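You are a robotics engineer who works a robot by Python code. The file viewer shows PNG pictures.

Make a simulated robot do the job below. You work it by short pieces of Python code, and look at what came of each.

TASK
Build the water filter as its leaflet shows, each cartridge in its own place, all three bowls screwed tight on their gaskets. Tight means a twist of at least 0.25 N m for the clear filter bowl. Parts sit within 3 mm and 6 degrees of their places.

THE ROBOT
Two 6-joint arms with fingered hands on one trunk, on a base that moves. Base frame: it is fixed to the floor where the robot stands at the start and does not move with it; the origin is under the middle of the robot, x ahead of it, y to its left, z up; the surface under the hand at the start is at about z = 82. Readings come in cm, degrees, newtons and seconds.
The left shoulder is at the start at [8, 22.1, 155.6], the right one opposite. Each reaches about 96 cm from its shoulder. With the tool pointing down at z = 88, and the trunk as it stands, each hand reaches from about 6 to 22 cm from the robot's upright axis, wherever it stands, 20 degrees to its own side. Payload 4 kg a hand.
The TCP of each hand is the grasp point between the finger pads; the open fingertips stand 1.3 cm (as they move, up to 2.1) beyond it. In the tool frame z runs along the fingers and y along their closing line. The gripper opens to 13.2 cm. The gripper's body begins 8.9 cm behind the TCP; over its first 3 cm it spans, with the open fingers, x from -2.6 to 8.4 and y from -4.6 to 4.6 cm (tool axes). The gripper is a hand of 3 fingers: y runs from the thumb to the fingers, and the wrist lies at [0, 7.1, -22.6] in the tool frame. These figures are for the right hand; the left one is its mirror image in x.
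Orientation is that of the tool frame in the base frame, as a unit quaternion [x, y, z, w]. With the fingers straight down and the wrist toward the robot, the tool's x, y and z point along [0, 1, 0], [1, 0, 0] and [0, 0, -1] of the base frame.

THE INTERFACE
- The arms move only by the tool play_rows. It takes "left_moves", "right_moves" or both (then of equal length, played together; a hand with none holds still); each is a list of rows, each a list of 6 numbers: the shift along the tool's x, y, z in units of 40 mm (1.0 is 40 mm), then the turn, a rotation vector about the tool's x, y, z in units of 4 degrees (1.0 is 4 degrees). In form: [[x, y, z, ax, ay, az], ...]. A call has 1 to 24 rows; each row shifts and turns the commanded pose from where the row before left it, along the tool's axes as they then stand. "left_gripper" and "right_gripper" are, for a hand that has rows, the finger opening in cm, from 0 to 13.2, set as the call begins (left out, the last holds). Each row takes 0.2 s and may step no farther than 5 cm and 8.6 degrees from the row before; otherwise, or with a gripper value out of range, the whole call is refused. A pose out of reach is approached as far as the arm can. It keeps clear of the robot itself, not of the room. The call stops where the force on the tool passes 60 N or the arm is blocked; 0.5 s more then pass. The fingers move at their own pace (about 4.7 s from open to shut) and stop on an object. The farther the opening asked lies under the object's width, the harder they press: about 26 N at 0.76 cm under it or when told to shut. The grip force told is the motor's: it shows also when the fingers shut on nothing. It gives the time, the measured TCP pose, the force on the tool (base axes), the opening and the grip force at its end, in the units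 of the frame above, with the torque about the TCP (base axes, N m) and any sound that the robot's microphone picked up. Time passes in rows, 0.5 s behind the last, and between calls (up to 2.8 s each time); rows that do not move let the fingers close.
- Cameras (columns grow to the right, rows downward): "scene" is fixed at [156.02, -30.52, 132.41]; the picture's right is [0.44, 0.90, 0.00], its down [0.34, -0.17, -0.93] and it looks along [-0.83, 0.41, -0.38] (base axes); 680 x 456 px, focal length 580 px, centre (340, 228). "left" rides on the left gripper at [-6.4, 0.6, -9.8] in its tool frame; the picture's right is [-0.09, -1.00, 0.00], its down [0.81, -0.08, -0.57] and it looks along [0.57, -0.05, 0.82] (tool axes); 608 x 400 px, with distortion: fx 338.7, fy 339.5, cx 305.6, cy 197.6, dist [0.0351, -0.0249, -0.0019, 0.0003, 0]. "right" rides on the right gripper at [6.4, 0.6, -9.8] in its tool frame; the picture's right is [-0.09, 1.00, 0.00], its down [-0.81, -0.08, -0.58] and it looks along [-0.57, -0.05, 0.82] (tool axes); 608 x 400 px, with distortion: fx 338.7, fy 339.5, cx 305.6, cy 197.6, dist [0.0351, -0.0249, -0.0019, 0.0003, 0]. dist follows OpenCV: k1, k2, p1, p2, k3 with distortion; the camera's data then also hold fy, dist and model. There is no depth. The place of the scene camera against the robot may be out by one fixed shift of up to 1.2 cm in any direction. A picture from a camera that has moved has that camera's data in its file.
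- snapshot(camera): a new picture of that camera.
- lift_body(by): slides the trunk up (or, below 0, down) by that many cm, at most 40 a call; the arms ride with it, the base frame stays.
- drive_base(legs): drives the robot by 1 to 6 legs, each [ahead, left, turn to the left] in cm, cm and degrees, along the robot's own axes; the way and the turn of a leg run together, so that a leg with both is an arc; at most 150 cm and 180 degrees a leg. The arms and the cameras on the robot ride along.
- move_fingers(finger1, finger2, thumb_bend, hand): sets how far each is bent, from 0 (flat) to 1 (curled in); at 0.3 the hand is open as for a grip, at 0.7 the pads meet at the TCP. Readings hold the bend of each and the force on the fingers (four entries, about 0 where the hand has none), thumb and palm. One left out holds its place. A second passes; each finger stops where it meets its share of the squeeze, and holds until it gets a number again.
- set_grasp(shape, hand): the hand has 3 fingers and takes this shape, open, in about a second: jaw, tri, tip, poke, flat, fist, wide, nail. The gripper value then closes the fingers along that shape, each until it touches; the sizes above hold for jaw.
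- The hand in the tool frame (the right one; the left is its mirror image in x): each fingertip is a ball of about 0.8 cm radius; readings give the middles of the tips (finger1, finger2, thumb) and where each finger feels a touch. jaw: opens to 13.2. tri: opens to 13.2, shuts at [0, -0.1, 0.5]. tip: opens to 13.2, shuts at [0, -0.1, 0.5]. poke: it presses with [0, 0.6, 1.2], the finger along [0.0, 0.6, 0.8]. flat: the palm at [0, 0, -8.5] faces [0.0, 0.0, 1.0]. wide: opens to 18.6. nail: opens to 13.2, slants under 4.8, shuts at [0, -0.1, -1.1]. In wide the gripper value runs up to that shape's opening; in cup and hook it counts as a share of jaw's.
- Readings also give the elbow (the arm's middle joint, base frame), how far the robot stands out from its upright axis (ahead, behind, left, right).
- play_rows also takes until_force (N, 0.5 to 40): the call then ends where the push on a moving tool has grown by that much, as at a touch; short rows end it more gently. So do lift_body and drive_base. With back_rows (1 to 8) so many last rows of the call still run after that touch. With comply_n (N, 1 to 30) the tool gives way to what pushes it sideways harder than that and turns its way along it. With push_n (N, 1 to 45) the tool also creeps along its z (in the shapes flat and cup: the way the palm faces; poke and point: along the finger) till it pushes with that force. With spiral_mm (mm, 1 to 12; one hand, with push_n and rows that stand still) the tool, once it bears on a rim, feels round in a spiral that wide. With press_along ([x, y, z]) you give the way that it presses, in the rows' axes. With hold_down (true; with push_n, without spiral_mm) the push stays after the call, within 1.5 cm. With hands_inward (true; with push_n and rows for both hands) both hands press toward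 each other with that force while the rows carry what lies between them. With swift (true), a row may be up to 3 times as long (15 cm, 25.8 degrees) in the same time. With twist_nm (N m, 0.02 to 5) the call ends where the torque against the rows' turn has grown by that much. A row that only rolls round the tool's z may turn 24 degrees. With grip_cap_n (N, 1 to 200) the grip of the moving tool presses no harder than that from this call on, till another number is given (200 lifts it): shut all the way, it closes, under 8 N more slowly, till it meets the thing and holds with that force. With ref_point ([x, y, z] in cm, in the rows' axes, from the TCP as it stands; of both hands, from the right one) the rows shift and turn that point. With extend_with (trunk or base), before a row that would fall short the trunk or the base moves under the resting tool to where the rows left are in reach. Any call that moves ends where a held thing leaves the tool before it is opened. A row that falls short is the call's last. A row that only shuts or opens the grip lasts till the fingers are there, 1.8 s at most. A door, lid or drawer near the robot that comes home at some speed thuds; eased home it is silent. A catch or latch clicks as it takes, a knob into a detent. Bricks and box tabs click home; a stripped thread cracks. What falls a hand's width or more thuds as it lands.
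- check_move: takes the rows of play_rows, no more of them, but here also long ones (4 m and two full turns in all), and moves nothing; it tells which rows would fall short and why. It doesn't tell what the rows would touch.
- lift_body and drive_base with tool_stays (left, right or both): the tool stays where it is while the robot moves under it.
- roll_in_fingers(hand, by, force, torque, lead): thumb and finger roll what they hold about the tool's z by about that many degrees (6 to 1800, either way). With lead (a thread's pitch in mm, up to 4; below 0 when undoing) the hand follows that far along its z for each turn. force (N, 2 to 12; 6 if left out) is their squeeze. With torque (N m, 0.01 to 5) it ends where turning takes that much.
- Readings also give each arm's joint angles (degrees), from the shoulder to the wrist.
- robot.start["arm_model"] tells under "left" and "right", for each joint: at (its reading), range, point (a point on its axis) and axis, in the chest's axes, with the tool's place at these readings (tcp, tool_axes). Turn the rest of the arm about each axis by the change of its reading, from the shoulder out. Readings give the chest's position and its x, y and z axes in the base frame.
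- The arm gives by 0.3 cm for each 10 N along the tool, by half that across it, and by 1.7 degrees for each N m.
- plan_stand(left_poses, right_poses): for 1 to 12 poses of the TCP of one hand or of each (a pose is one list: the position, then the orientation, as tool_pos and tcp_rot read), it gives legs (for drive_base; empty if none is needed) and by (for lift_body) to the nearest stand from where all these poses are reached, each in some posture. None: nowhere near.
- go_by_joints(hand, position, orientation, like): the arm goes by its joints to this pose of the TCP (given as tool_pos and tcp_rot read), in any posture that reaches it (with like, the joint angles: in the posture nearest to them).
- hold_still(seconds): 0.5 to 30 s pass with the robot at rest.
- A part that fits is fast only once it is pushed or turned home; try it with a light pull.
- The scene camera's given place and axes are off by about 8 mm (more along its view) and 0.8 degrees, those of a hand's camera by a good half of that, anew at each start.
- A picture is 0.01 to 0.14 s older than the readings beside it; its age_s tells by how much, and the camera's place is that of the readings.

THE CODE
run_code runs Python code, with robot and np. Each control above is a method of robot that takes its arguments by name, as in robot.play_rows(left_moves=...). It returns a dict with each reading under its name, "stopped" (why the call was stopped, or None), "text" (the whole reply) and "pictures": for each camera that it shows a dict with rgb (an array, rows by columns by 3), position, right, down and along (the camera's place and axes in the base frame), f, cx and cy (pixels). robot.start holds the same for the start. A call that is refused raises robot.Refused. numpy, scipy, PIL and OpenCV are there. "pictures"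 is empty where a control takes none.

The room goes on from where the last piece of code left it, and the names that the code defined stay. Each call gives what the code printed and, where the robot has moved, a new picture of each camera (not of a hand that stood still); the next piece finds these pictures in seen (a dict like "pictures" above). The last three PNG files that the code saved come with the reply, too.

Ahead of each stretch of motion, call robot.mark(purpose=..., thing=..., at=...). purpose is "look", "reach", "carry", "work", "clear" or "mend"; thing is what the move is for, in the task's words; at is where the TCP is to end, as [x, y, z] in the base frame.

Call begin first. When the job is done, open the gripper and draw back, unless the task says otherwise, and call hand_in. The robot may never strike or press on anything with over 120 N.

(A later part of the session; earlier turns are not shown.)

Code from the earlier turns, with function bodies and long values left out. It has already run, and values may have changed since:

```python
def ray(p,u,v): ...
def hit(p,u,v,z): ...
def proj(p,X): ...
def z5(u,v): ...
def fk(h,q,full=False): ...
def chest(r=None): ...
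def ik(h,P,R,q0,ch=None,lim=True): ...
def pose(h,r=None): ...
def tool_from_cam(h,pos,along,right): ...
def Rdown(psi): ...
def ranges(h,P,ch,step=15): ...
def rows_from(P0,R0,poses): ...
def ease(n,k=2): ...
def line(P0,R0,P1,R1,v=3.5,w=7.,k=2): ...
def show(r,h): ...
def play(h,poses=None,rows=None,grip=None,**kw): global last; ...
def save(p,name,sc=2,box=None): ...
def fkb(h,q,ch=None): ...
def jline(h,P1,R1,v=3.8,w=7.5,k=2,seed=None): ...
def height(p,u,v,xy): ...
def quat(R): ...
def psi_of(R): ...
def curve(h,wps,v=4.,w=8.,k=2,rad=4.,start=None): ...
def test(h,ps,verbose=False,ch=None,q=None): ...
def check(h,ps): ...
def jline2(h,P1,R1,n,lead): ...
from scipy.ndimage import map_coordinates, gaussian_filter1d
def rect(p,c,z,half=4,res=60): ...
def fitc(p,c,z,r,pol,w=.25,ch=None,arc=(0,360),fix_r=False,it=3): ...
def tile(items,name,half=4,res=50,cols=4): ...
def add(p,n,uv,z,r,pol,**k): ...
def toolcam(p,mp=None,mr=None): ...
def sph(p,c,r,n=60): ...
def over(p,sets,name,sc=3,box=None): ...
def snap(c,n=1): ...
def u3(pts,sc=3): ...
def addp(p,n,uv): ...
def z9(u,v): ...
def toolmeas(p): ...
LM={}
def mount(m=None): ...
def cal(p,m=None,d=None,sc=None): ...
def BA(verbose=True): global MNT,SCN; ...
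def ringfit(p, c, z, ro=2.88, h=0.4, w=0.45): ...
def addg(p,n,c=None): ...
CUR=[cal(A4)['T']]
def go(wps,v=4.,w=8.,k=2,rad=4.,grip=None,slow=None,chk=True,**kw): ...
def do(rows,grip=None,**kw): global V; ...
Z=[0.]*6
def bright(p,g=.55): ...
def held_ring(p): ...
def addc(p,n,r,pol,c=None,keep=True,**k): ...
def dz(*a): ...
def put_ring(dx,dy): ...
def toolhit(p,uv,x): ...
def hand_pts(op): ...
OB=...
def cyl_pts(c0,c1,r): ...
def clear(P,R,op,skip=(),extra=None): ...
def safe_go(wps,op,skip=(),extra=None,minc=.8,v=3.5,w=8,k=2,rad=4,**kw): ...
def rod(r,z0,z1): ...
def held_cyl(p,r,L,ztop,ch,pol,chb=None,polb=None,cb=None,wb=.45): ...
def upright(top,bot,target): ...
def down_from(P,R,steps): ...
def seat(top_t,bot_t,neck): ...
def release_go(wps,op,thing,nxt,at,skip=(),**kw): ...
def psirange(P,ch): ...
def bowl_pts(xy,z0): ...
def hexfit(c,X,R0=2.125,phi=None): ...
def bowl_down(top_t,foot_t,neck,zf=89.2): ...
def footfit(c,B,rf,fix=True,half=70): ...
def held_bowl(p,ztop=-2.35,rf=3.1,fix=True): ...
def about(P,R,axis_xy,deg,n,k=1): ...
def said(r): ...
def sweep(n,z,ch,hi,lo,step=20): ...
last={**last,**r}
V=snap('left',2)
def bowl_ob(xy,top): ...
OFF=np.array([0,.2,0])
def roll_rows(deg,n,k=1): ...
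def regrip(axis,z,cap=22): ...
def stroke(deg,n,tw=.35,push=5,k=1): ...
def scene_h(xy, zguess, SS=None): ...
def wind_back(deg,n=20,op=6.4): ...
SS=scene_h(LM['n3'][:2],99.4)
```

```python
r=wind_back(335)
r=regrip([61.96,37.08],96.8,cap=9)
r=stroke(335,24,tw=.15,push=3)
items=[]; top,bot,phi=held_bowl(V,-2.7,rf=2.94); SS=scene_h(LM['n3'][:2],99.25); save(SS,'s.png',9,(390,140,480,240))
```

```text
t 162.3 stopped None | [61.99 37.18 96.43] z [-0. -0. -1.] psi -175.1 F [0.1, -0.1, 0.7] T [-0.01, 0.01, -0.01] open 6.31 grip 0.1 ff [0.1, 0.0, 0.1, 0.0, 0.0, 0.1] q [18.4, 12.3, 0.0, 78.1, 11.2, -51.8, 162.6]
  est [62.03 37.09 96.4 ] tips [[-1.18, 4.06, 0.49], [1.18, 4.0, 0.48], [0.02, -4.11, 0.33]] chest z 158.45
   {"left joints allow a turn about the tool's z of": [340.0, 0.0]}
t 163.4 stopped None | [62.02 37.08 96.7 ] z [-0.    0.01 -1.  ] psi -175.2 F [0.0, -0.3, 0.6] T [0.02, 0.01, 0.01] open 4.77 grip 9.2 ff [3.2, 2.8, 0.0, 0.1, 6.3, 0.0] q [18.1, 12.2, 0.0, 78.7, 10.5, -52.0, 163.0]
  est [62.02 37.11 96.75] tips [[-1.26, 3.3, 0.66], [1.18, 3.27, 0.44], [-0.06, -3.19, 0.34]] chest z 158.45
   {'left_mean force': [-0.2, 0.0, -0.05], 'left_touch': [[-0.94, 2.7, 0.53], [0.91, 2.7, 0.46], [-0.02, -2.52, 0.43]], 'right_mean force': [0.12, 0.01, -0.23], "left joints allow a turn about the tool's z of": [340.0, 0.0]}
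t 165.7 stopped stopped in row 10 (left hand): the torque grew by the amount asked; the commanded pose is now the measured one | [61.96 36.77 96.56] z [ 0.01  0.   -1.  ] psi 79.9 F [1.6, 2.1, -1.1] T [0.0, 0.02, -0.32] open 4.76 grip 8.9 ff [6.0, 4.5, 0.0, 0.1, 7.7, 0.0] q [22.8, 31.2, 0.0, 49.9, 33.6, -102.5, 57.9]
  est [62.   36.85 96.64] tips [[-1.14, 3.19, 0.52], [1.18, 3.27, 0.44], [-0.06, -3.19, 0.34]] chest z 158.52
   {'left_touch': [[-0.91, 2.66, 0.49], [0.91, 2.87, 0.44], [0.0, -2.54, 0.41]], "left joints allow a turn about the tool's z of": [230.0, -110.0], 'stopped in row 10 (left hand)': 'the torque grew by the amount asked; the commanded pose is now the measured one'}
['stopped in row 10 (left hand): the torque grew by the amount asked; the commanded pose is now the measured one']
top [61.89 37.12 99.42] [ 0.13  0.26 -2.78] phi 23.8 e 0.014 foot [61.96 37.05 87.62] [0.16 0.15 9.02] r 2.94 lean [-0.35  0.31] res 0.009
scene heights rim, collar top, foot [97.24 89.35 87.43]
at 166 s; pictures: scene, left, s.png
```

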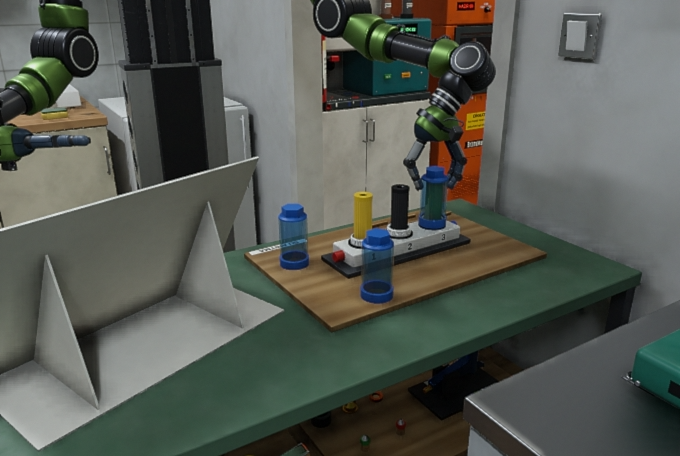

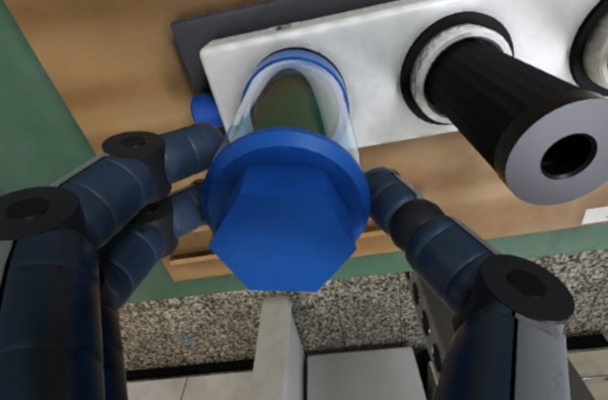

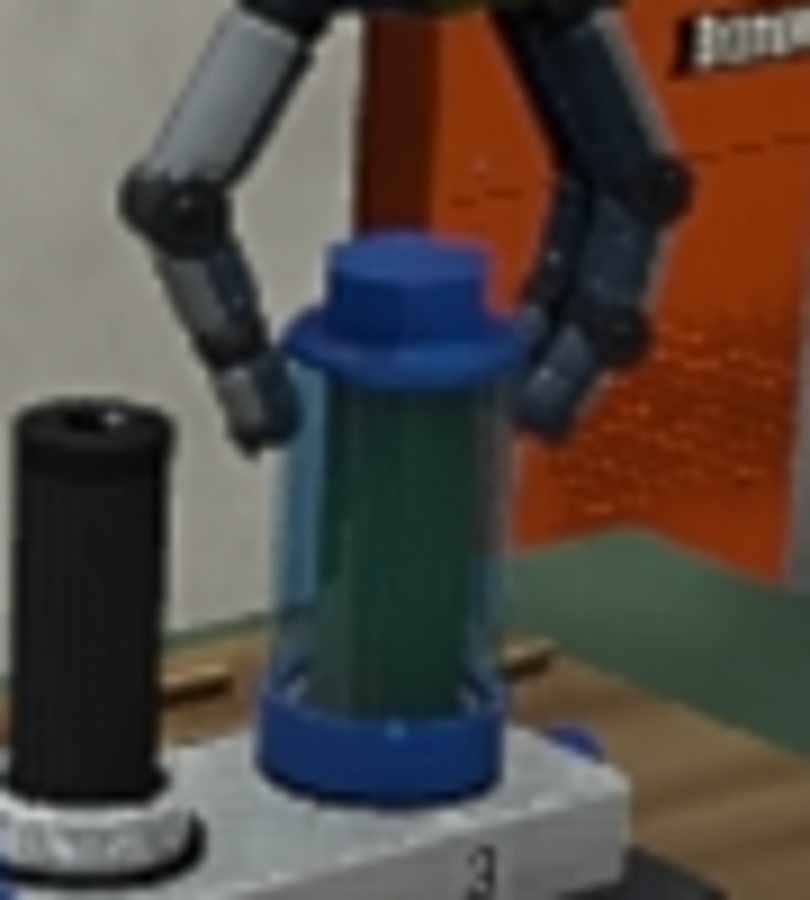

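```python
r=do([Z]+roll_rows(8,6,0),grip=4.0,grip_cap_n=15,twist_nm=.8,ref_point=[0,.2,0]); said(r)
items=[]; top,bot,phi=held_bowl(V,-2.7,rf=2.94)
```

```text
t 167.4 stopped None | [61.91 36.81 96.54] z [ 0.01  0.01 -1.  ] psi 73.4 F [3.1, -0.2, 0.4] T [0.01, -0.03, 0.57] open 4.7 grip 14.9 ff [7.3, 9.9, 0.0, 0.0, 16.2, 0.1] q [22.4, 32.7, 0.0, 47.3, 31.2, -104.7, 52.2]
  est [61.98 36.86 96.52] tips [[-1.14, 3.19, 0.52], [1.18, 3.22, 0.48], [0.01, -3.12, 0.35]] chest z 158.51
   {'left_touch': [[-1.01, 2.66, 0.53], [0.91, 2.78, 0.52], [0.06, -2.49, 0.33]], "left joints allow a turn about the tool's z of": [230.0, -110.0]}
[]
top [61.94 37.09 99.34] [ 0.09  0.23 -2.82] phi 22.6 e 0.015 foot [61.99 37.05 87.54] [0.1  0.13 8.98] r 2.94 lean [-0.27  0.21] res 0.013
at 167 s; pictures: scene, left
```

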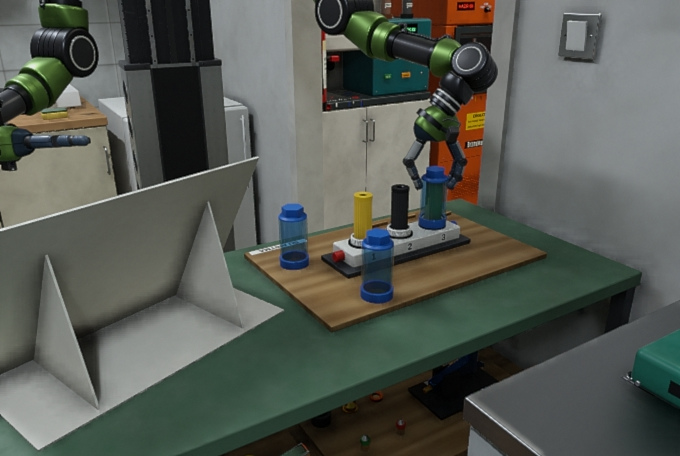

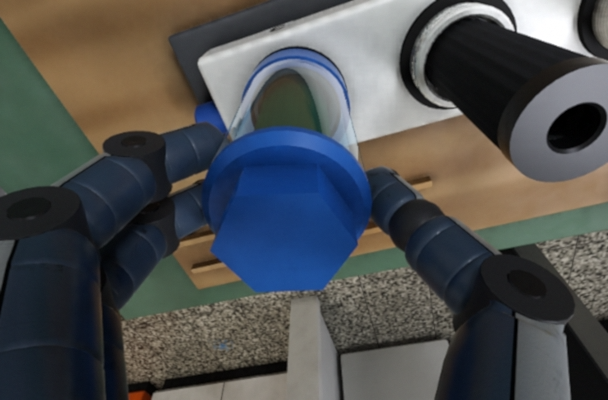

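```python
OB['C']=bowl_ob(LM['n3'][:2],99.35)
P=CUR[0][0]; T=np.array([77.05,15.35,0])-Rdown(160)@OFF
wps=[(P[0],P[1]+.05,102.8,88),(T[0],T[1],102,160),(T[0],T[1],97.8,160)]
ps=curve('left',wps,3.5,8,2,2.5,start=CUR[0]); print(min((clear(p,r_,6.6) for p,r_ in ps),key=lambda c:min(c.values()))); w=test('left',ps)
rows=rows_from(*CUR[0],ps); t=robot.check_move(left_moves=rows)['text']; assert t.startswith('every row'),t
robot.mark(purpose='clear',thing='clear filter bowl',at=[float(P[0]),float(P[1]),102.5])
play('left',rows=[Z],grip=6.6)
robot.mark(purpose='reach',thing='clear filter bowl',at=[float(T[0]),float(T[1]),92.4])
r=do(rows,grip=7.6)
items=[]; top,bot,phi=held_bowl(V,2.8,rf=2.94); SS=scene_h(LM['n3'][:2],99.25); save(SS,'s.png',7,(300,150,490,320))
```

```text
{'C': 0.4, 'blk': 2.0, 'n3': 7.5, 'n2': 7.7}
14 rows, worst 0.0 end q [ -4.11  40.29   0.    35.63  16.58 -38.18 154.54]
t 168.6 stopped None | [61.9  36.96 96.54] z [ 0.01  0.01 -1.  ] psi 72.6 F [0.3, -0.4, 0.3] T [0.01, -0.03, 0.01] open 6.54 grip 0.0 ff [0.1, 0.0, 0.0, 0.0, 0.1, 0.0] q [22.4, 32.9, 0.0, 47.0, 30.8, -105.1, 51.5]
t 172.0 stopped None | [76.9  15.04 97.77] z [ 0.  0. -1.] psi 159.1 F [-0.1, 1.0, -0.2] T [0.01, 0.01, 0.01] open 7.44 grip 0.0 ff [0.0, 0.1, 0.0, 0.0, 0.0, 0.1] q [-4.3, 38.2, 0.0, 39.7, 16.5, -40.0, 154.2]
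  est [76.84 15.05 97.77] tips [[-1.17, 4.57, 0.5], [1.14, 4.59, 0.51], [-0.02, -4.73, 0.38]] chest z 158.56
   {"left joints allow a turn about the tool's z of": [30.0, -10.0]}
top [77.09 15.16 95.02] [-0.18 -0.2   2.75] phi 40.7 e 0.016 foot [77.07 15.03 83.22] [-0.01 -0.21 14.55] r 2.94 lean [0.1 0.6] res 0.021
scene heights rim, collar top, foot [97.25 89.34 87.45]
at 172 s; pictures: scene, left, s.png
```

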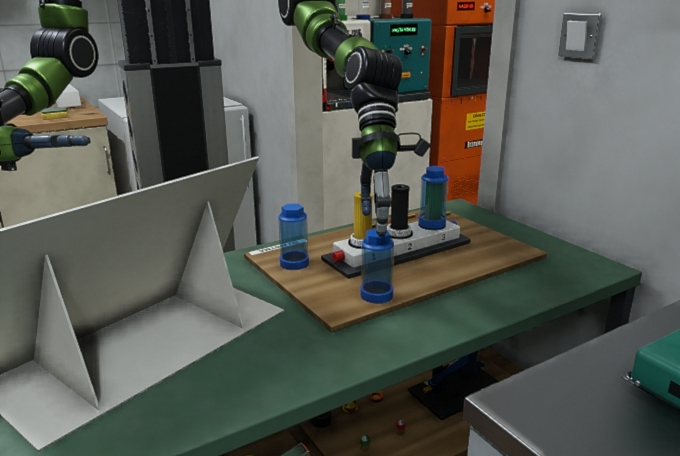

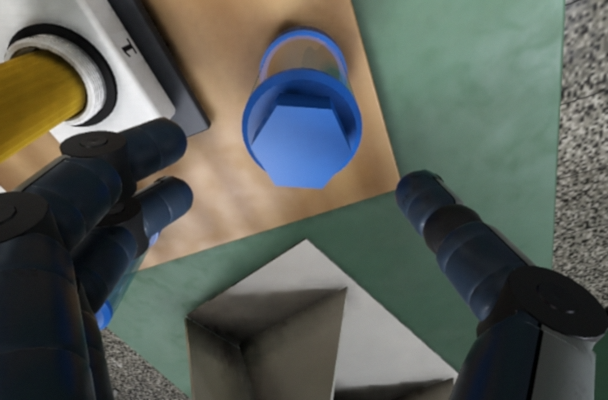

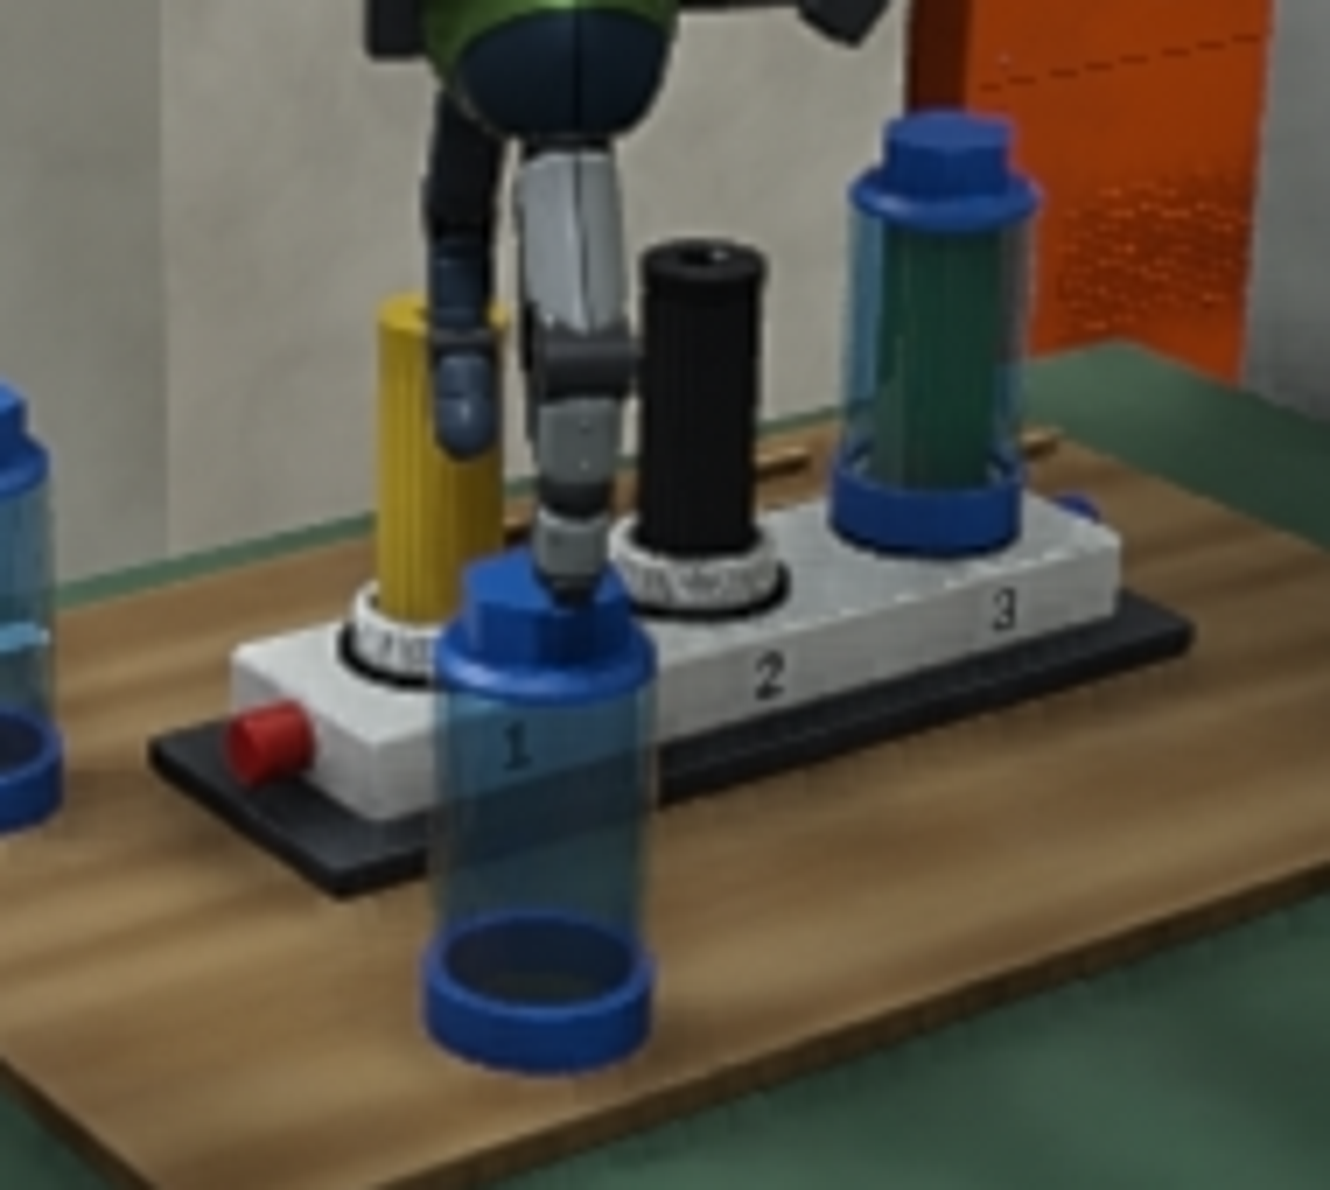

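```python
def trunk(by):
    global last,V
    r=robot.lift_body(by=by); last={**last,**r}; show(r,'left'); V=snap('left',2); CUR[0]=cal(V)['T']; print(CUR[0][0],r['chest position'],r['trunk travel left (down, up)']); return r
trunk(-5.5)
items=[]; top,bot,phi=held_bowl(V,-2.7,rf=2.94)
R=Rdown(psi_of(CUR[0][1])); P=np.r_[top[:2],top[2]-2.72]-R@OFF
r=do(rows_from(*CUR[0],[(P,R)])+[Z]*4,grip=4.0,grip_cap_n=14)
top,bot,phi=held_bowl(V,-2.7,rf=2.94)
if 4.5<r['left_opening']<5.2:
    n=LM['n2']; T=n-Rdown(173)@[0,.15,0]
    robot.mark(purpose='carry',thing='clear filter bowl',at=[float(T[0]),float(T[1]),97.3])
    trunk(5.55); P=CUR[0][0]
    r=safe_go([(P[0]-3,P[1]+3,108.3,164),(T[0],T[1],108.4,173),(T[0],T[1],107.1,173)],4.9,skip=('B',),extra=rod(2.9,0,9.15),minc=.5,v=3,rad=5)
    top,bot,phi=held_bowl(V,-2.7,rf=2.94); addc(V,'gk2',2.89,1,c=np.r_[LM['n2'][:2],87.0],arc=(40,130),keep=False,fix_r=True)
    tile(items,'t.png'); save(snap('scene',3),'s.png',7,(350,100,460,250))
```

```text
t 173.3 stopped None | [76.86 15.19 92.37] z [ 0.  0. -1.] psi 159.1 F [-0.3, 0.2, 0.3] T [0.0, -0.02, 0.03] open 7.44 grip 0.1 ff [0.0, 0.0, 0.1, 0.0, 0.1, 0.1] q [-4.3, 38.3, 0.0, 39.5, 16.6, -39.9, 154.1]
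[76.87 15.21 92.3 ] [3.55, -0.02, 153.06] [-78.3, 5.7]
top [77.12 15.27 94.96] [-0.16 -0.22 -2.66] phi 40.4 e 0.010 foot [77.15 15.09 83.16] [ 0.05 -0.3   9.14] r 2.94 lean [-0.13  0.87] res 0.024
t 174.6 stopped None | [77.33 15.23 92.36] z [-0.   -0.01 -1.  ] psi 158.9 F [0.5, 0.5, -0.5] T [-0.03, 0.01, 0.01] open 4.76 grip 14.3 ff [6.8, 6.6, 0.1, 0.0, 13.5, 0.0] q [-4.1, 40.0, 0.0, 36.2, 17.8, -38.8, 153.0]
  est [77.28 15.18 92.34] tips [[-1.14, 3.3, 0.63], [1.21, 3.15, 0.49], [0.04, -3.09, 0.38]] chest z 153.17
   {'left_mean force': [-0.25, 0.12, 0.08], 'left_touch': [[-0.93, 2.7, 0.47], [0.94, 2.75, 0.54], [-0.03, -2.58, 0.39]], 'right_mean force': [0.14, 0.12, -0.27], "left joints allow a turn about the tool's z of": [20.0, -10.0]}
top [77.07 15.25 95.13] [ 0.02  0.23 -2.79] phi 40.4 e 0.009 foot [77.12 15.06 83.33] [0.12 0.12 9.01] r 2.94 lean [-0.24  0.92] res 0.021
t 175.9 stopped None | [77.37 15.06 97.78] z [-0.   -0.01 -1.  ] psi 158.9 F [-0.6, -0.1, -1.8] T [-0.01, 0.04, 0.0] open 4.76 grip 14.1 ff [6.9, 6.7, 0.0, 0.0, 13.5, 0.0] q [-4.1, 40.1, 0.0, 36.2, 17.8, -38.8, 153.0]
[77.33 15.1  97.7 ] [3.71, -0.14, 158.66] [-83.8, 0.2]
least room {'blk': 0.9, 'C': 3.3, 'yel': 4.4, 'n2': 8.9}
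t 178.7 stopped None | [ 62.84  28.35 107.05] z [-0. -0. -1.] psi 173.3 F [0.3, 0.0, -1.1] T [0.0, -0.02, 0.0] open 4.75 grip 13.8 ff [6.9, 6.6, 0.0, 0.0, 13.4, 0.0] q [9.2, 11.7, 0.0, 96.8, 10.9, -69.8, 163.9]
  est [ 62.83  28.39 107.04] tips [[-1.13, 3.25, 0.51], [1.21, 3.15, 0.49], [0.04, -3.09, 0.38]] chest z 158.53
   {'left_touch': [[-0.9, 2.68, 0.56], [1.11, 2.7, 0.49], [0.07, -2.42, 0.38]], "left joints allow a turn about the tool's z of": [90.0, 0.0]}
top [ 62.61  28.39 109.82] [ 0.03  0.23 -2.78] phi 54.7 e 0.012 foot [62.64 28.4  98.02] [-0.    0.17  9.02] r 2.94 lean [-0.17 -0.04] res 0.019
gk2 [62.82 28.25 87.  ] r 2.890 res 0.005
at 179 s; pictures: scene, left, t.png, s.png
```

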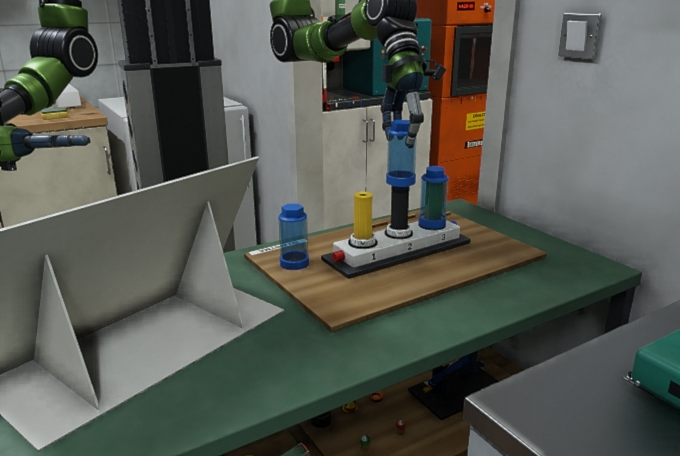

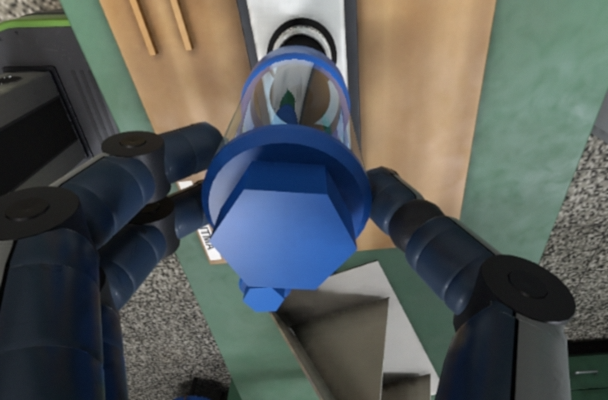

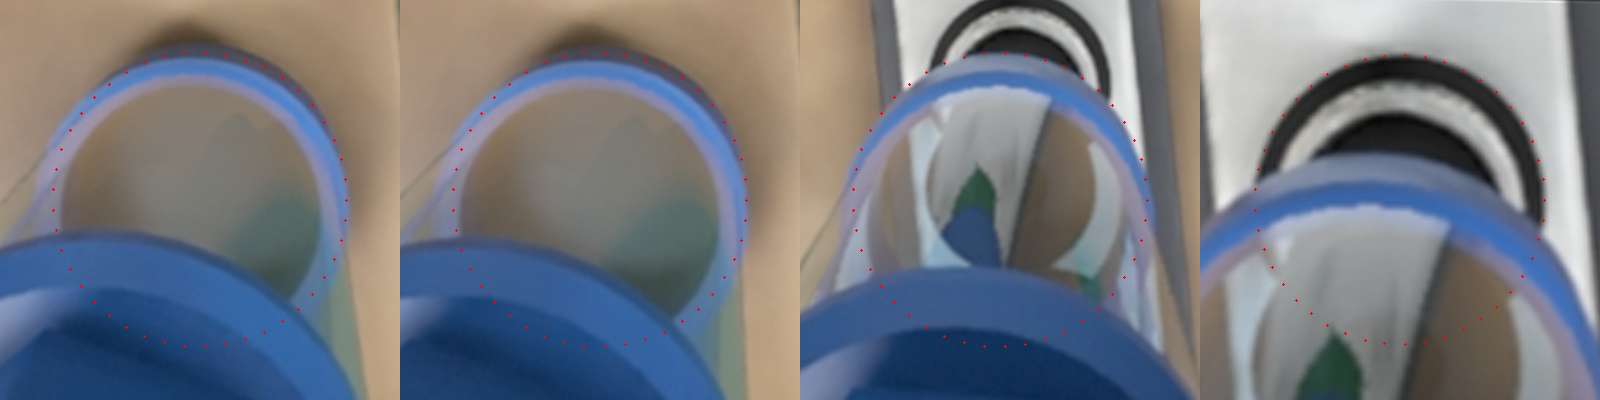

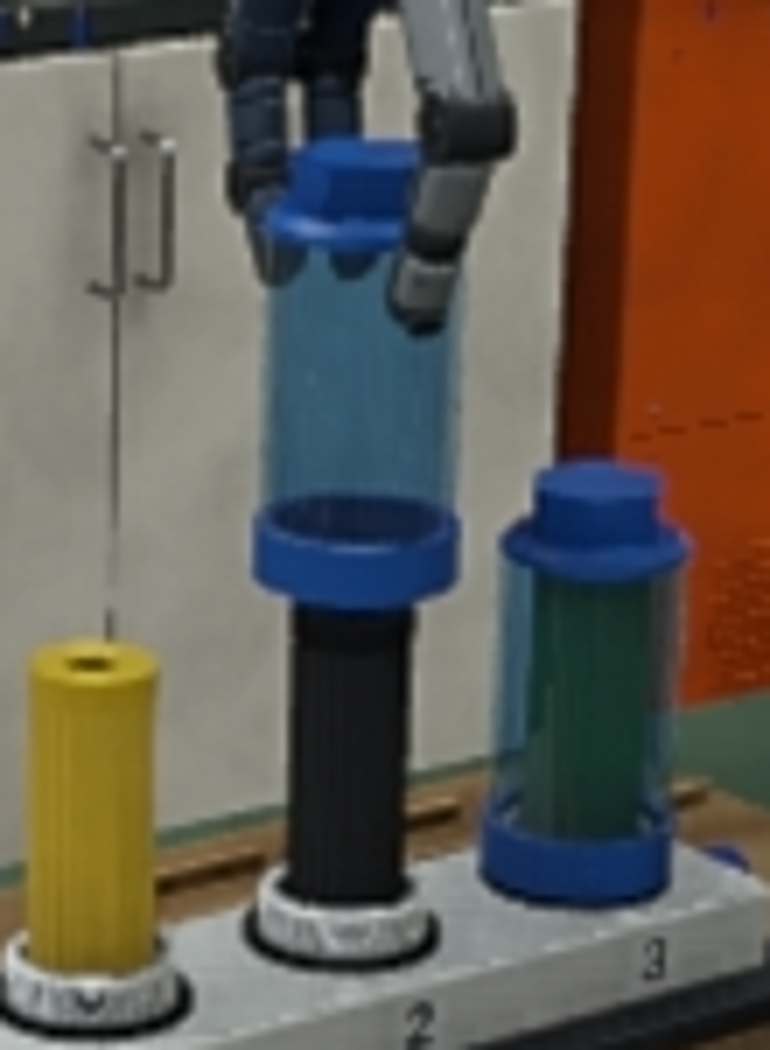

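```python
r=bowl_down([.02,.23,-2.78],[0.01,.18,9.02],[62.79,28.34])
items=[]; top,bot,phi=held_bowl(V,-2.75,rf=2.94); f=addc(V,'gk2',2.89,1,c=np.r_[LM['n2'][:2],87.0],arc=(40,130),keep=False,fix_r=True)
tile(items,'t.png',res=70); save(snap('scene',3),'s.png',9,(355,150,455,250))
for z_ in(97.2,96.9,96.6):
    for op in(4.8,5.9): print(z_,op,min((clear(np.r_[LM['n2'][:2],z_]-Rdown(p)@OFF,Rdown(p),op,skip=('blk','n2','B')) for p in range(-180,180,5)),key=lambda c:min(c.values())))
```

```text
t 181.3 stopped None | [63.11 28.34 98.52] z [-0. -0. -1.] psi 173.3 F [-0.6, -0.3, -0.8] T [-0.04, 0.0, 0.0] open 4.75 grip 14.2 ff [6.9, 6.8, 0.0, 0.1, 13.4, 0.0] q [9.1, 10.8, 0.0, 83.3, 12.2, -55.9, 160.9]
  est [63.06 28.34 98.43] tips [[-1.13, 3.25, 0.51], [1.21, 3.15, 0.49], [0.04, -3.09, 0.38]] chest z 158.53
   {'left_touch': [[-0.86, 2.68, 0.42], [0.96, 2.72, 0.51], [0.04, -2.52, 0.33]], "left joints allow a turn about the tool's z of": [130.0, 0.0]}
top [ 62.84  28.35 101.22] [ 0.02  0.23 -2.79] phi 55.2 e 0.008 foot [62.87 28.34 89.42] [-0.    0.17  9.01] r 2.94 lean [-0.16  0.06] res 0.011
gk2 [62.9  28.26 87.  ] r 2.890 res 0.006
97.2 4.8 {'C': 0.6, 'yel': 2.5, 'n3': 7.5, 'n1': 7.6}
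97.2 5.9 {'C': 0.4, 'yel': 2.1, 'n3': 7.3, 'n1': 7.4}
96.9 4.8 {'C': 0.5, 'yel': 2.4, 'n3': 7.2, 'n1': 7.4}
96.9 5.9 {'C': 0.3, 'yel': 2.1, 'n3': 7.0, 'n1': 7.1}
96.6 4.8 {'C': 0.4, 'yel': 2.2, 'n3': 6.9, 'n1': 7.1}
96.6 5.9 {'C': 0.2, 'yel': 2.0, 'n3': 6.7, 'n1': 6.9}
at 181 s; pictures: scene, left, t.png, s.png
```

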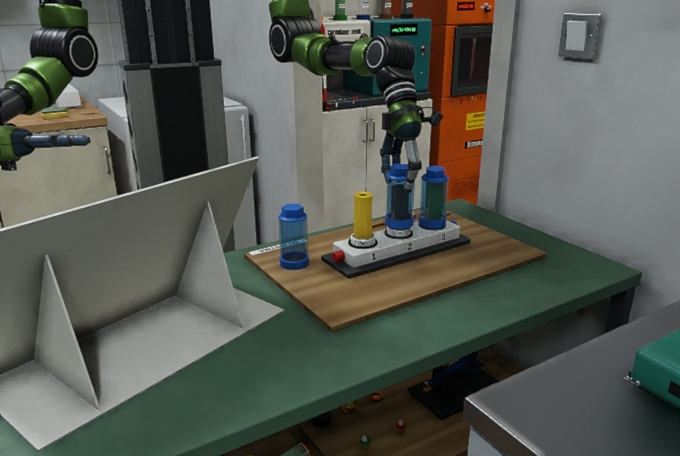

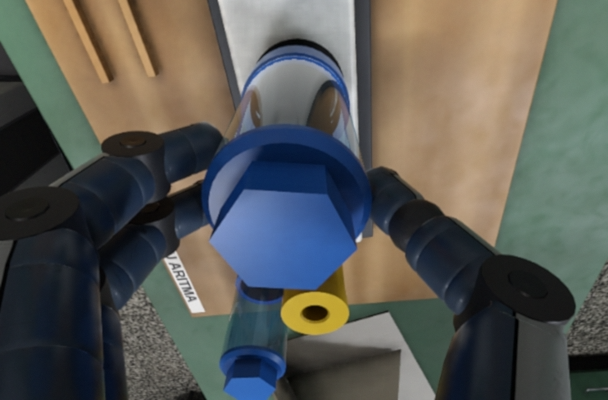

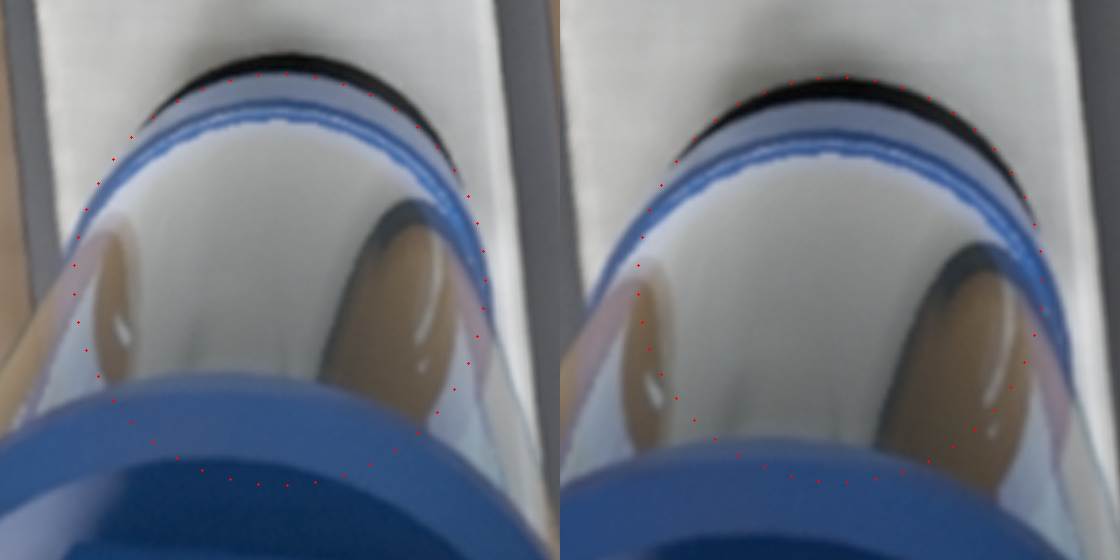

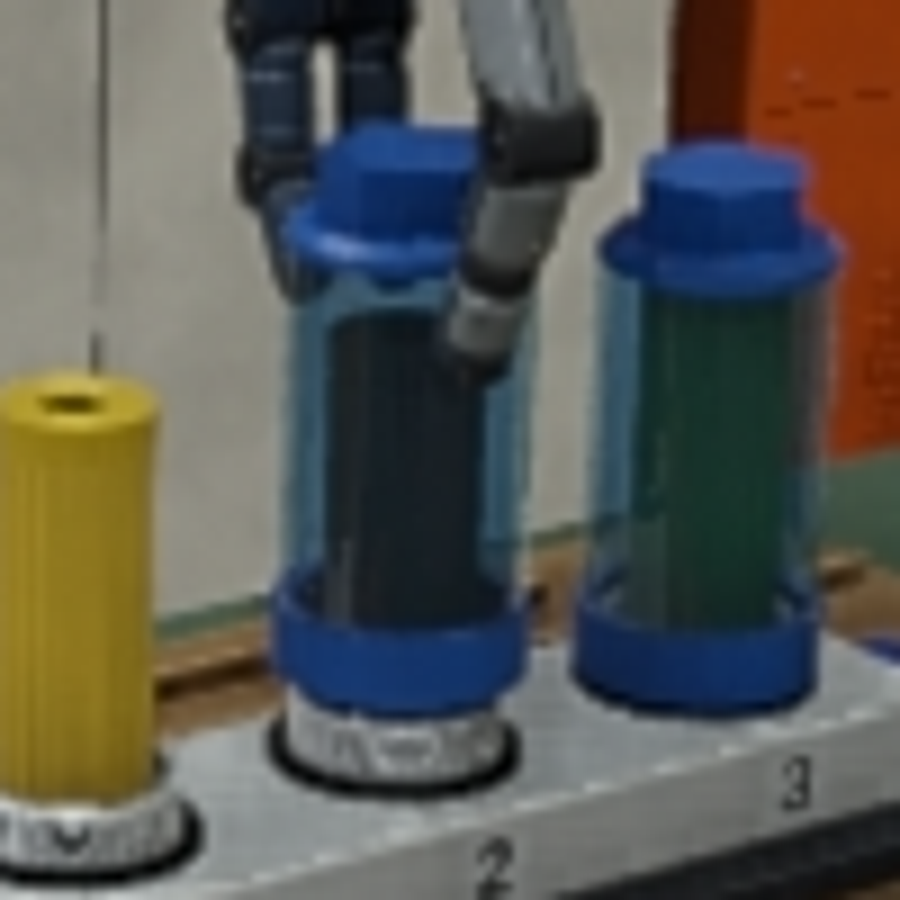

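```python
P,R=CUR[0]; P1=P+[-.03,0,-.3]
ps=[(P1,R)]+down_from(P1,R,[.2]+[.12]*11)
r=do(rows_from(*CUR[0],ps),until_force=4)
items=[]; top,bot,phi=held_bowl(V,-2.75,rf=2.94); SS=scene_h(LM['n2'][:2],99.9); save(SS,'s.png',9,(355,150,455,250))
print(robot.check_move(left_moves=roll_rows(335,24))['text'])
```

```text
t 184.2 stopped stopped in row 12 (left hand): the force on the tool changed by as much as was asked; the commanded pose now lies on the row's line, as far along as the tool got | [63.04 28.27 97.14] z [-0.  0. -1.] psi 173.3 F [1.2, -0.8, -0.2] T [0.01, 0.04, 0.01] open 4.75 grip 13.4 ff [7.2, 7.2, 0.0, 0.0, 14.1, 0.0] q [9.0, 11.0, 0.0, 81.1, 12.5, -53.8, 160.4]
  est [62.97 28.31 97.2 ] tips [[-1.13, 3.25, 0.51], [1.21, 3.15, 0.49], [0.04, -3.09, 0.38]] chest z 158.52
   {'left_touch': [[-0.87, 2.64, 0.48], [0.98, 2.69, 0.51], [-0.04, -2.51, 0.46]], "left joints allow a turn about the tool's z of": [340.0, 0.0], 'stopped in row 12 (left hand)': "the force on the tool changed by as much as was asked; the commanded pose now lies on the row's line, as far along as the tool got"}
top [ 62.77  28.3  100.  ] [ 0.03  0.2  -2.8 ] phi 55.1 e 0.010 foot [62.78 28.31 88.2 ] [0.02 0.18 9.  ] r 2.94 lean [-0.   -0.05] res 0.018
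scene heights rim, collar top, foot [97.93 89.93 88.06]
every row is in reach
left fingertips at the last pose, as now bent (base frame): [[59.6, 28.5, 96.6], [60.4, 26.2, 96.6], [66.0, 29.3, 96.7]]
at 184 s; pictures: scene, left, s.png
```

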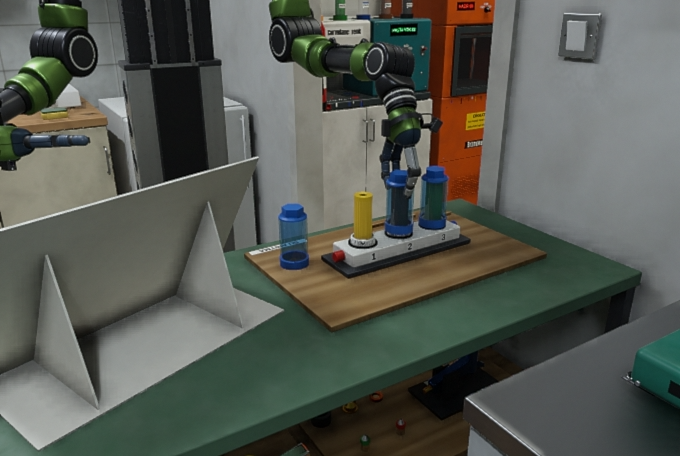

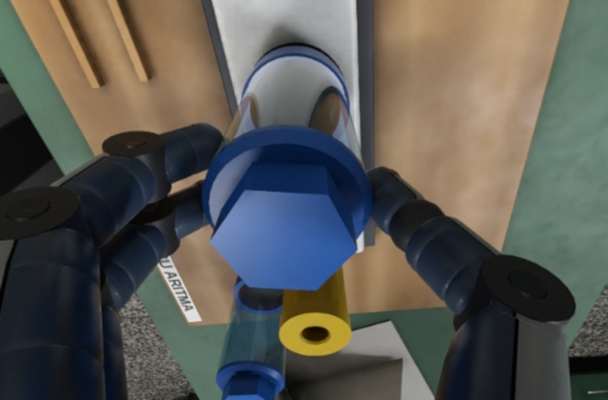

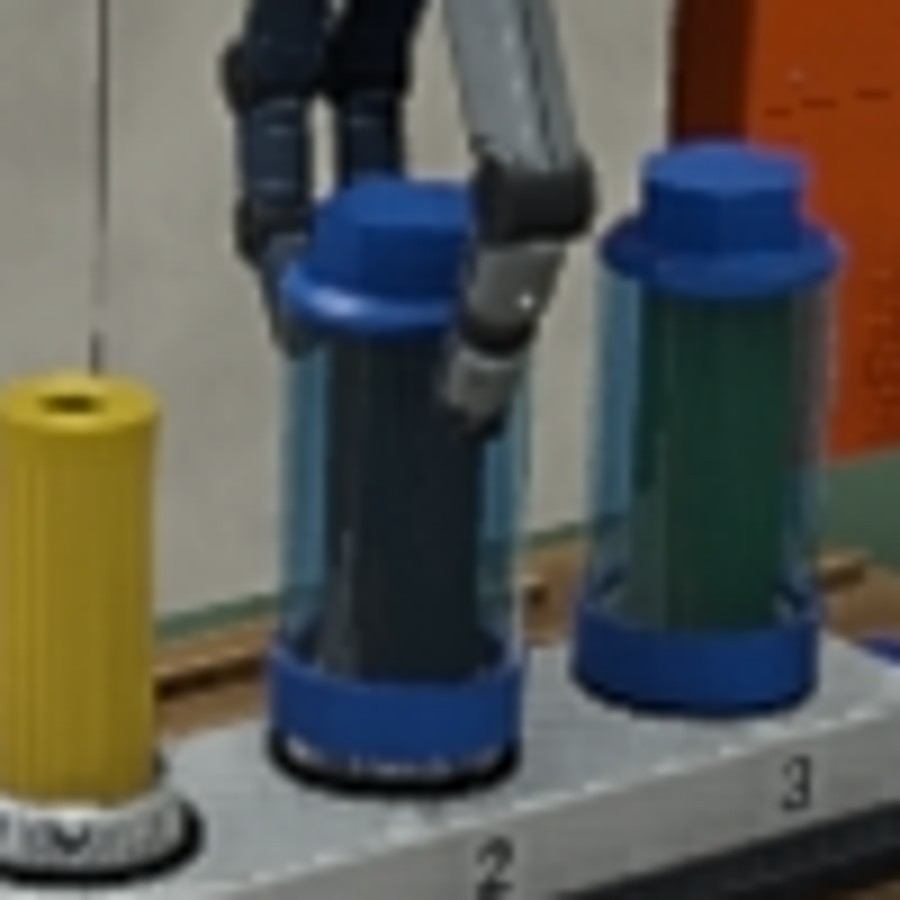

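```python
robot.mark(purpose='work',thing='clear filter bowl',at=[float(x) for x in CUR[0][0]])
def first_stroke(deg):
    w=np.array([.2,.35,.5,.6,.7,.8,.9]+[1]*16+[.5]); rows=[[0,0,0,0,0,float(x)] for x in w/w.sum()*deg/4]
    t=robot.check_move(left_moves=rows)['text'].split('\n')[0]; assert t.startswith('every'),t
    r=do(rows,push_n=5,twist_nm=.2,ref_point=[0,.2,0]); said(r); return r
r=first_stroke(335)
items=[]; top,bot,phi=held_bowl(V,-2.75,rf=2.94); SS=scene_h(LM['n2'][:2],99.75); save(SS,'s.png',9,(355,150,455,250))
```

```text
t 189.5 stopped None | [62.96 28.37 97.08] z [-0.    0.01 -1.  ] psi -161.6 F [0.8, -2.0, 3.9] T [-0.03, 0.01, 0.04] open 4.75 grip 14.3 ff [7.1, 7.8, 0.1, 0.1, 14.8, 0.0] q [5.2, 10.9, 0.0, 80.8, -10.6, -52.8, -163.5]
  est [63.01 28.41 97.01] tips [[-1.13, 3.25, 0.51], [1.21, 3.15, 0.49], [0.04, -3.09, 0.38]] chest z 158.61
   {'left_touch': [[-0.93, 2.73, 0.53], [0.96, 2.7, 0.47], [-0.03, -2.55, 0.4]], "left joints allow a turn about the tool's z of": [0.0, -340.0]}
[]
top [62.84 28.29 99.82] [ 0.05  0.2  -2.81] phi 20.3 e 0.010 foot [62.86 28.33 88.02] [0.06 0.18 8.99] r 2.94 lean [-0.09 -0.19] res 0.016
scene heights rim, collar top, foot [97.72 89.61 87.84]
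at 190 s; pictures: scene, left, s.png
```

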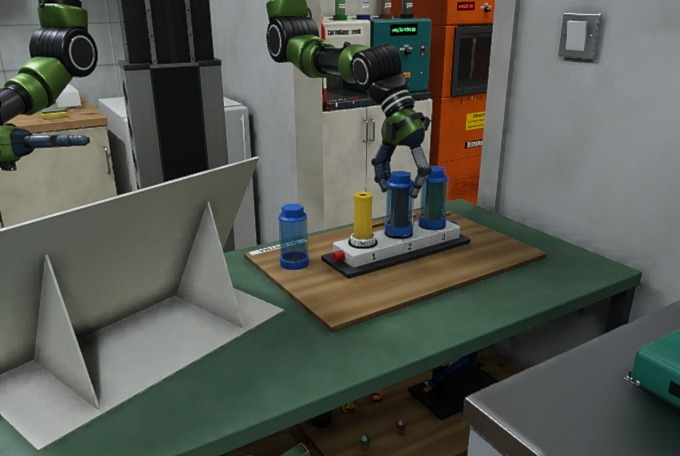

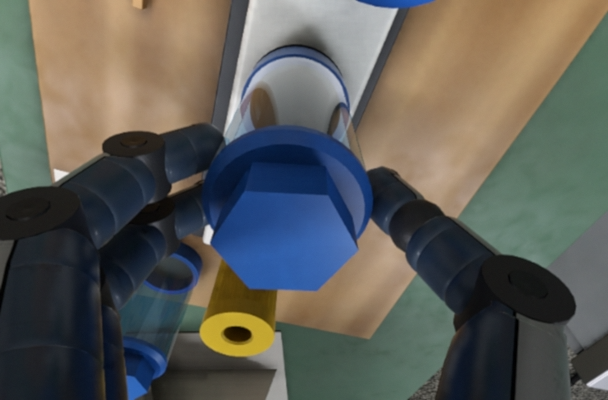

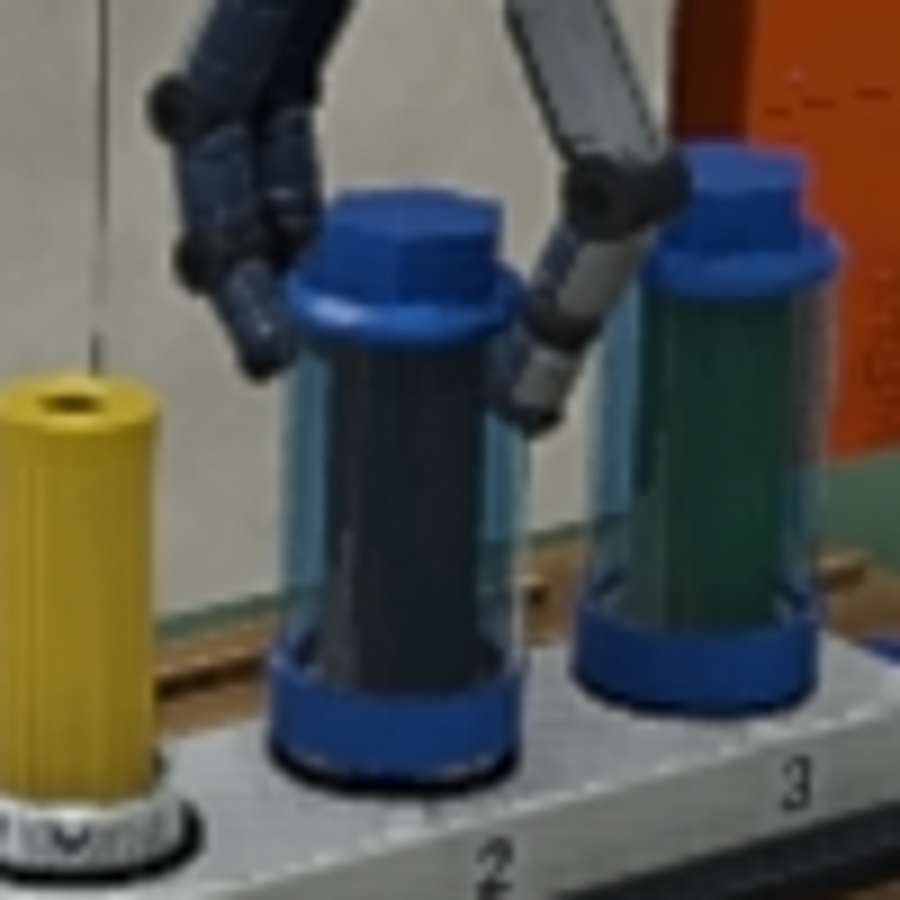

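```python
def wind_back(deg,n=22,op=6.1,up=.3):
    rows=dz(-up)+roll_rows(-deg,n,2)
    t=robot.check_move(left_moves=rows)['text'].split('\n')[0]; assert t.startswith('every'),t
    r=do(rows,grip=op,ref_point=[0,.2,0]); assert r['stopped'] is None; return r
def cycle(n,z,cap=9):
    global items
    wind_back(335); items=[]; top,bot,phi=held_bowl(V,-2.6,rf=2.94)
    regrip((top[:2]+LM[n][:2])/2,z,cap=cap)
    r=stroke(335,24,tw=.15,push=3)
    top,bot,phi=held_bowl(V,-2.6,rf=2.94); return r,scene_h(LM[n][:2],top[2]-.1)
r,SS=cycle('n2',97.2)
if r['stopped'] is None: r,SS=cycle('n2',97.2)
save(SS,'s.png',9,(355,150,455,250))
```

```text
t 195.0 stopped None | [63.03 28.48 97.03] z [-0.    0.01 -1.  ] psi 173.0 F [0.3, -0.5, 0.1] T [-0.02, -0.02, 0.02] open 6.0 grip 0.1 ff [0.1, 0.0, 0.1, 0.0, 0.1, 0.0] q [9.0, 10.8, 0.0, 81.1, 12.4, -53.5, 160.1]
  est [62.99 28.4  97.09] tips [[-1.22, 3.77, 0.52], [1.23, 3.77, 0.5], [0.0, -3.87, 0.42]] chest z 158.58
   {"left joints allow a turn about the tool's z of": [340.0, 0.0]}
top [62.84 28.35 99.8 ] [ 0.05  0.15 -2.71] phi 19.9 e 0.010 foot [62.82 28.37 88.  ] [0.1  0.13 9.09] r 2.94 lean [ 0.08 -0.09] res 0.019
t 196.2 stopped None | [63.03 28.43 96.99] z [ 0.   -0.01 -1.  ] psi 173.0 F [-1.3, -0.6, 0.6] T [0.0, 0.0, 0.01] open 4.78 grip 9.1 ff [4.0, 3.9, 0.0, 0.0, 6.8, 0.0] q [9.3, 10.8, 0.0, 81.0, 13.2, -53.5, 159.8]
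  est [63.03 28.37 97.01] tips [[-1.2, 3.2, 0.48], [1.19, 3.27, 0.53], [0.0, -3.29, 0.39]] chest z 158.57
   {'left_mean force': [-0.9, -0.31, 0.1], 'left_touch': [[-0.89, 2.6, 0.54], [0.83, 2.61, 0.47], [0.08, -2.58, 0.37]], 'right_mean force': [0.05, -0.22, -0.21], "left joints allow a turn about the tool's z of": [340.0, 0.0]}
t 201.5 stopped None | [62.96 28.32 96.74] z [-0.01  0.   -1.  ] psi -162.0 F [0.8, -0.5, 1.9] T [0.02, -0.05, 0.05] open 4.84 grip 8.7 ff [4.6, 4.9, 0.0, 0.0, 9.5, 0.1] q [5.3, 11.0, 0.0, 80.4, -10.1, -52.7, -164.2]
  est [62.96 28.34 96.8 ] tips [[-1.2, 3.2, 0.48], [1.19, 3.27, 0.53], [0.01, -3.23, 0.36]] chest z 158.57
   {'left_touch': [[-0.88, 2.56, 0.53], [0.92, 2.61, 0.53], [0.01, -2.62, 0.47]], "left joints allow a turn about the tool's z of": [0.0, -340.0]}
[]
top [62.84 28.25 99.62] [ 0.04  0.16 -2.82] phi 45.1 e 0.009 foot [62.84 28.29 87.82] [0.04 0.08 8.98] r 2.94 lean [-0.01 -0.2 ] res 0.017
scene heights rim, collar top, foot [97.53 89.54 87.66]
t 206.6 stopped None | [63.22 28.35 96.95] z [ 0.   -0.01 -1.  ] psi 173.0 F [0.4, -0.2, 0.8] T [0.01, 0.01, 0.0] open 6.02 grip 0.0 ff [0.0, 0.1, 0.1, 0.0, 0.0, 0.1] q [9.3, 11.0, 0.0, 80.6, 13.5, -53.3, 159.5]
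  est [63.12 28.34 96.93] tips [[-1.22, 3.78, 0.56], [1.19, 3.77, 0.56], [0.0, -3.87, 0.41]] chest z 158.58
   {"left joints allow a turn about the tool's z of": [340.0, 0.0]}
top [62.86 28.32 99.6 ] [ 0.07  0.25 -2.67] phi 45.4 e 0.008 foot [62.88 28.34 87.8 ] [-0.02  0.27  9.13] r 2.94 lean [-0.09 -0.07] res 0.019
t 207.7 stopped None | [63.08 28.23 97.22] z [-0.    0.01 -1.  ] psi 173.0 F [0.9, -0.2, -0.7] T [-0.02, -0.01, 0.02] open 4.9 grip 9.1 ff [2.1, 1.8, 0.0, 0.1, 4.5, 0.0] q [8.9, 10.8, 0.0, 81.3, 12.3, -53.9, 160.1]
  est [62.96 28.26 97.27] tips [[-1.25, 3.27, 0.52], [1.25, 3.17, 0.59], [0.02, -3.38, 0.37]] chest z 158.58
   {'left_mean force': [0.24, -0.14, 0.15], 'left_touch': [[-0.88, 2.56, 0.44], [0.97, 2.56, 0.45], [-0.02, -2.67, 0.38]], 'right_mean force': [0.17, -0.14, 0.16], "left joints allow a turn about the tool's z of": [340.0, 0.0]}
t 210.7 stopped None | [62.71 28.38 97.06] z [ 0.  0. -1.] psi 14.8 F [2.4, 1.8, 4.0] T [0.05, -0.08, 0.04] open 4.77 grip 8.9 ff [5.1, 5.4, 0.0, 0.0, 8.4, 0.0] q [7.9, 38.2, 0.0, 38.4, 4.9, -116.0, 7.5]
  est [62.8  28.4  97.01] tips [[-1.25, 3.27, 0.52], [1.25, 3.17, 0.59], [0.02, -3.26, 0.4]] chest z 158.58
   {'left_touch': [[-1.06, 2.63, 0.57], [0.91, 2.73, 0.59], [-0.02, -2.66, 0.35]], 'left hand out of reach, approached as far as the arm can': 'row 12 (row 12: joint 5 at its end (1 is at the shoulder); short by 0.0 cm and 9.0 degrees)', "left joints allow a turn about the tool's z of": [0.0, -160.0]}
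[]
top [62.99 28.45 99.49] [ 0.    0.19 -2.47] phi 7.4 e 0.007 foot [63.   28.39 87.69] [-0.06  0.16  9.33] r 2.94 lean [-0.05  0.28] res 0.009
scene heights rim, collar top, foot [97.43 89.48 87.53]
at 211 s; pictures: scene, left, s.png
```

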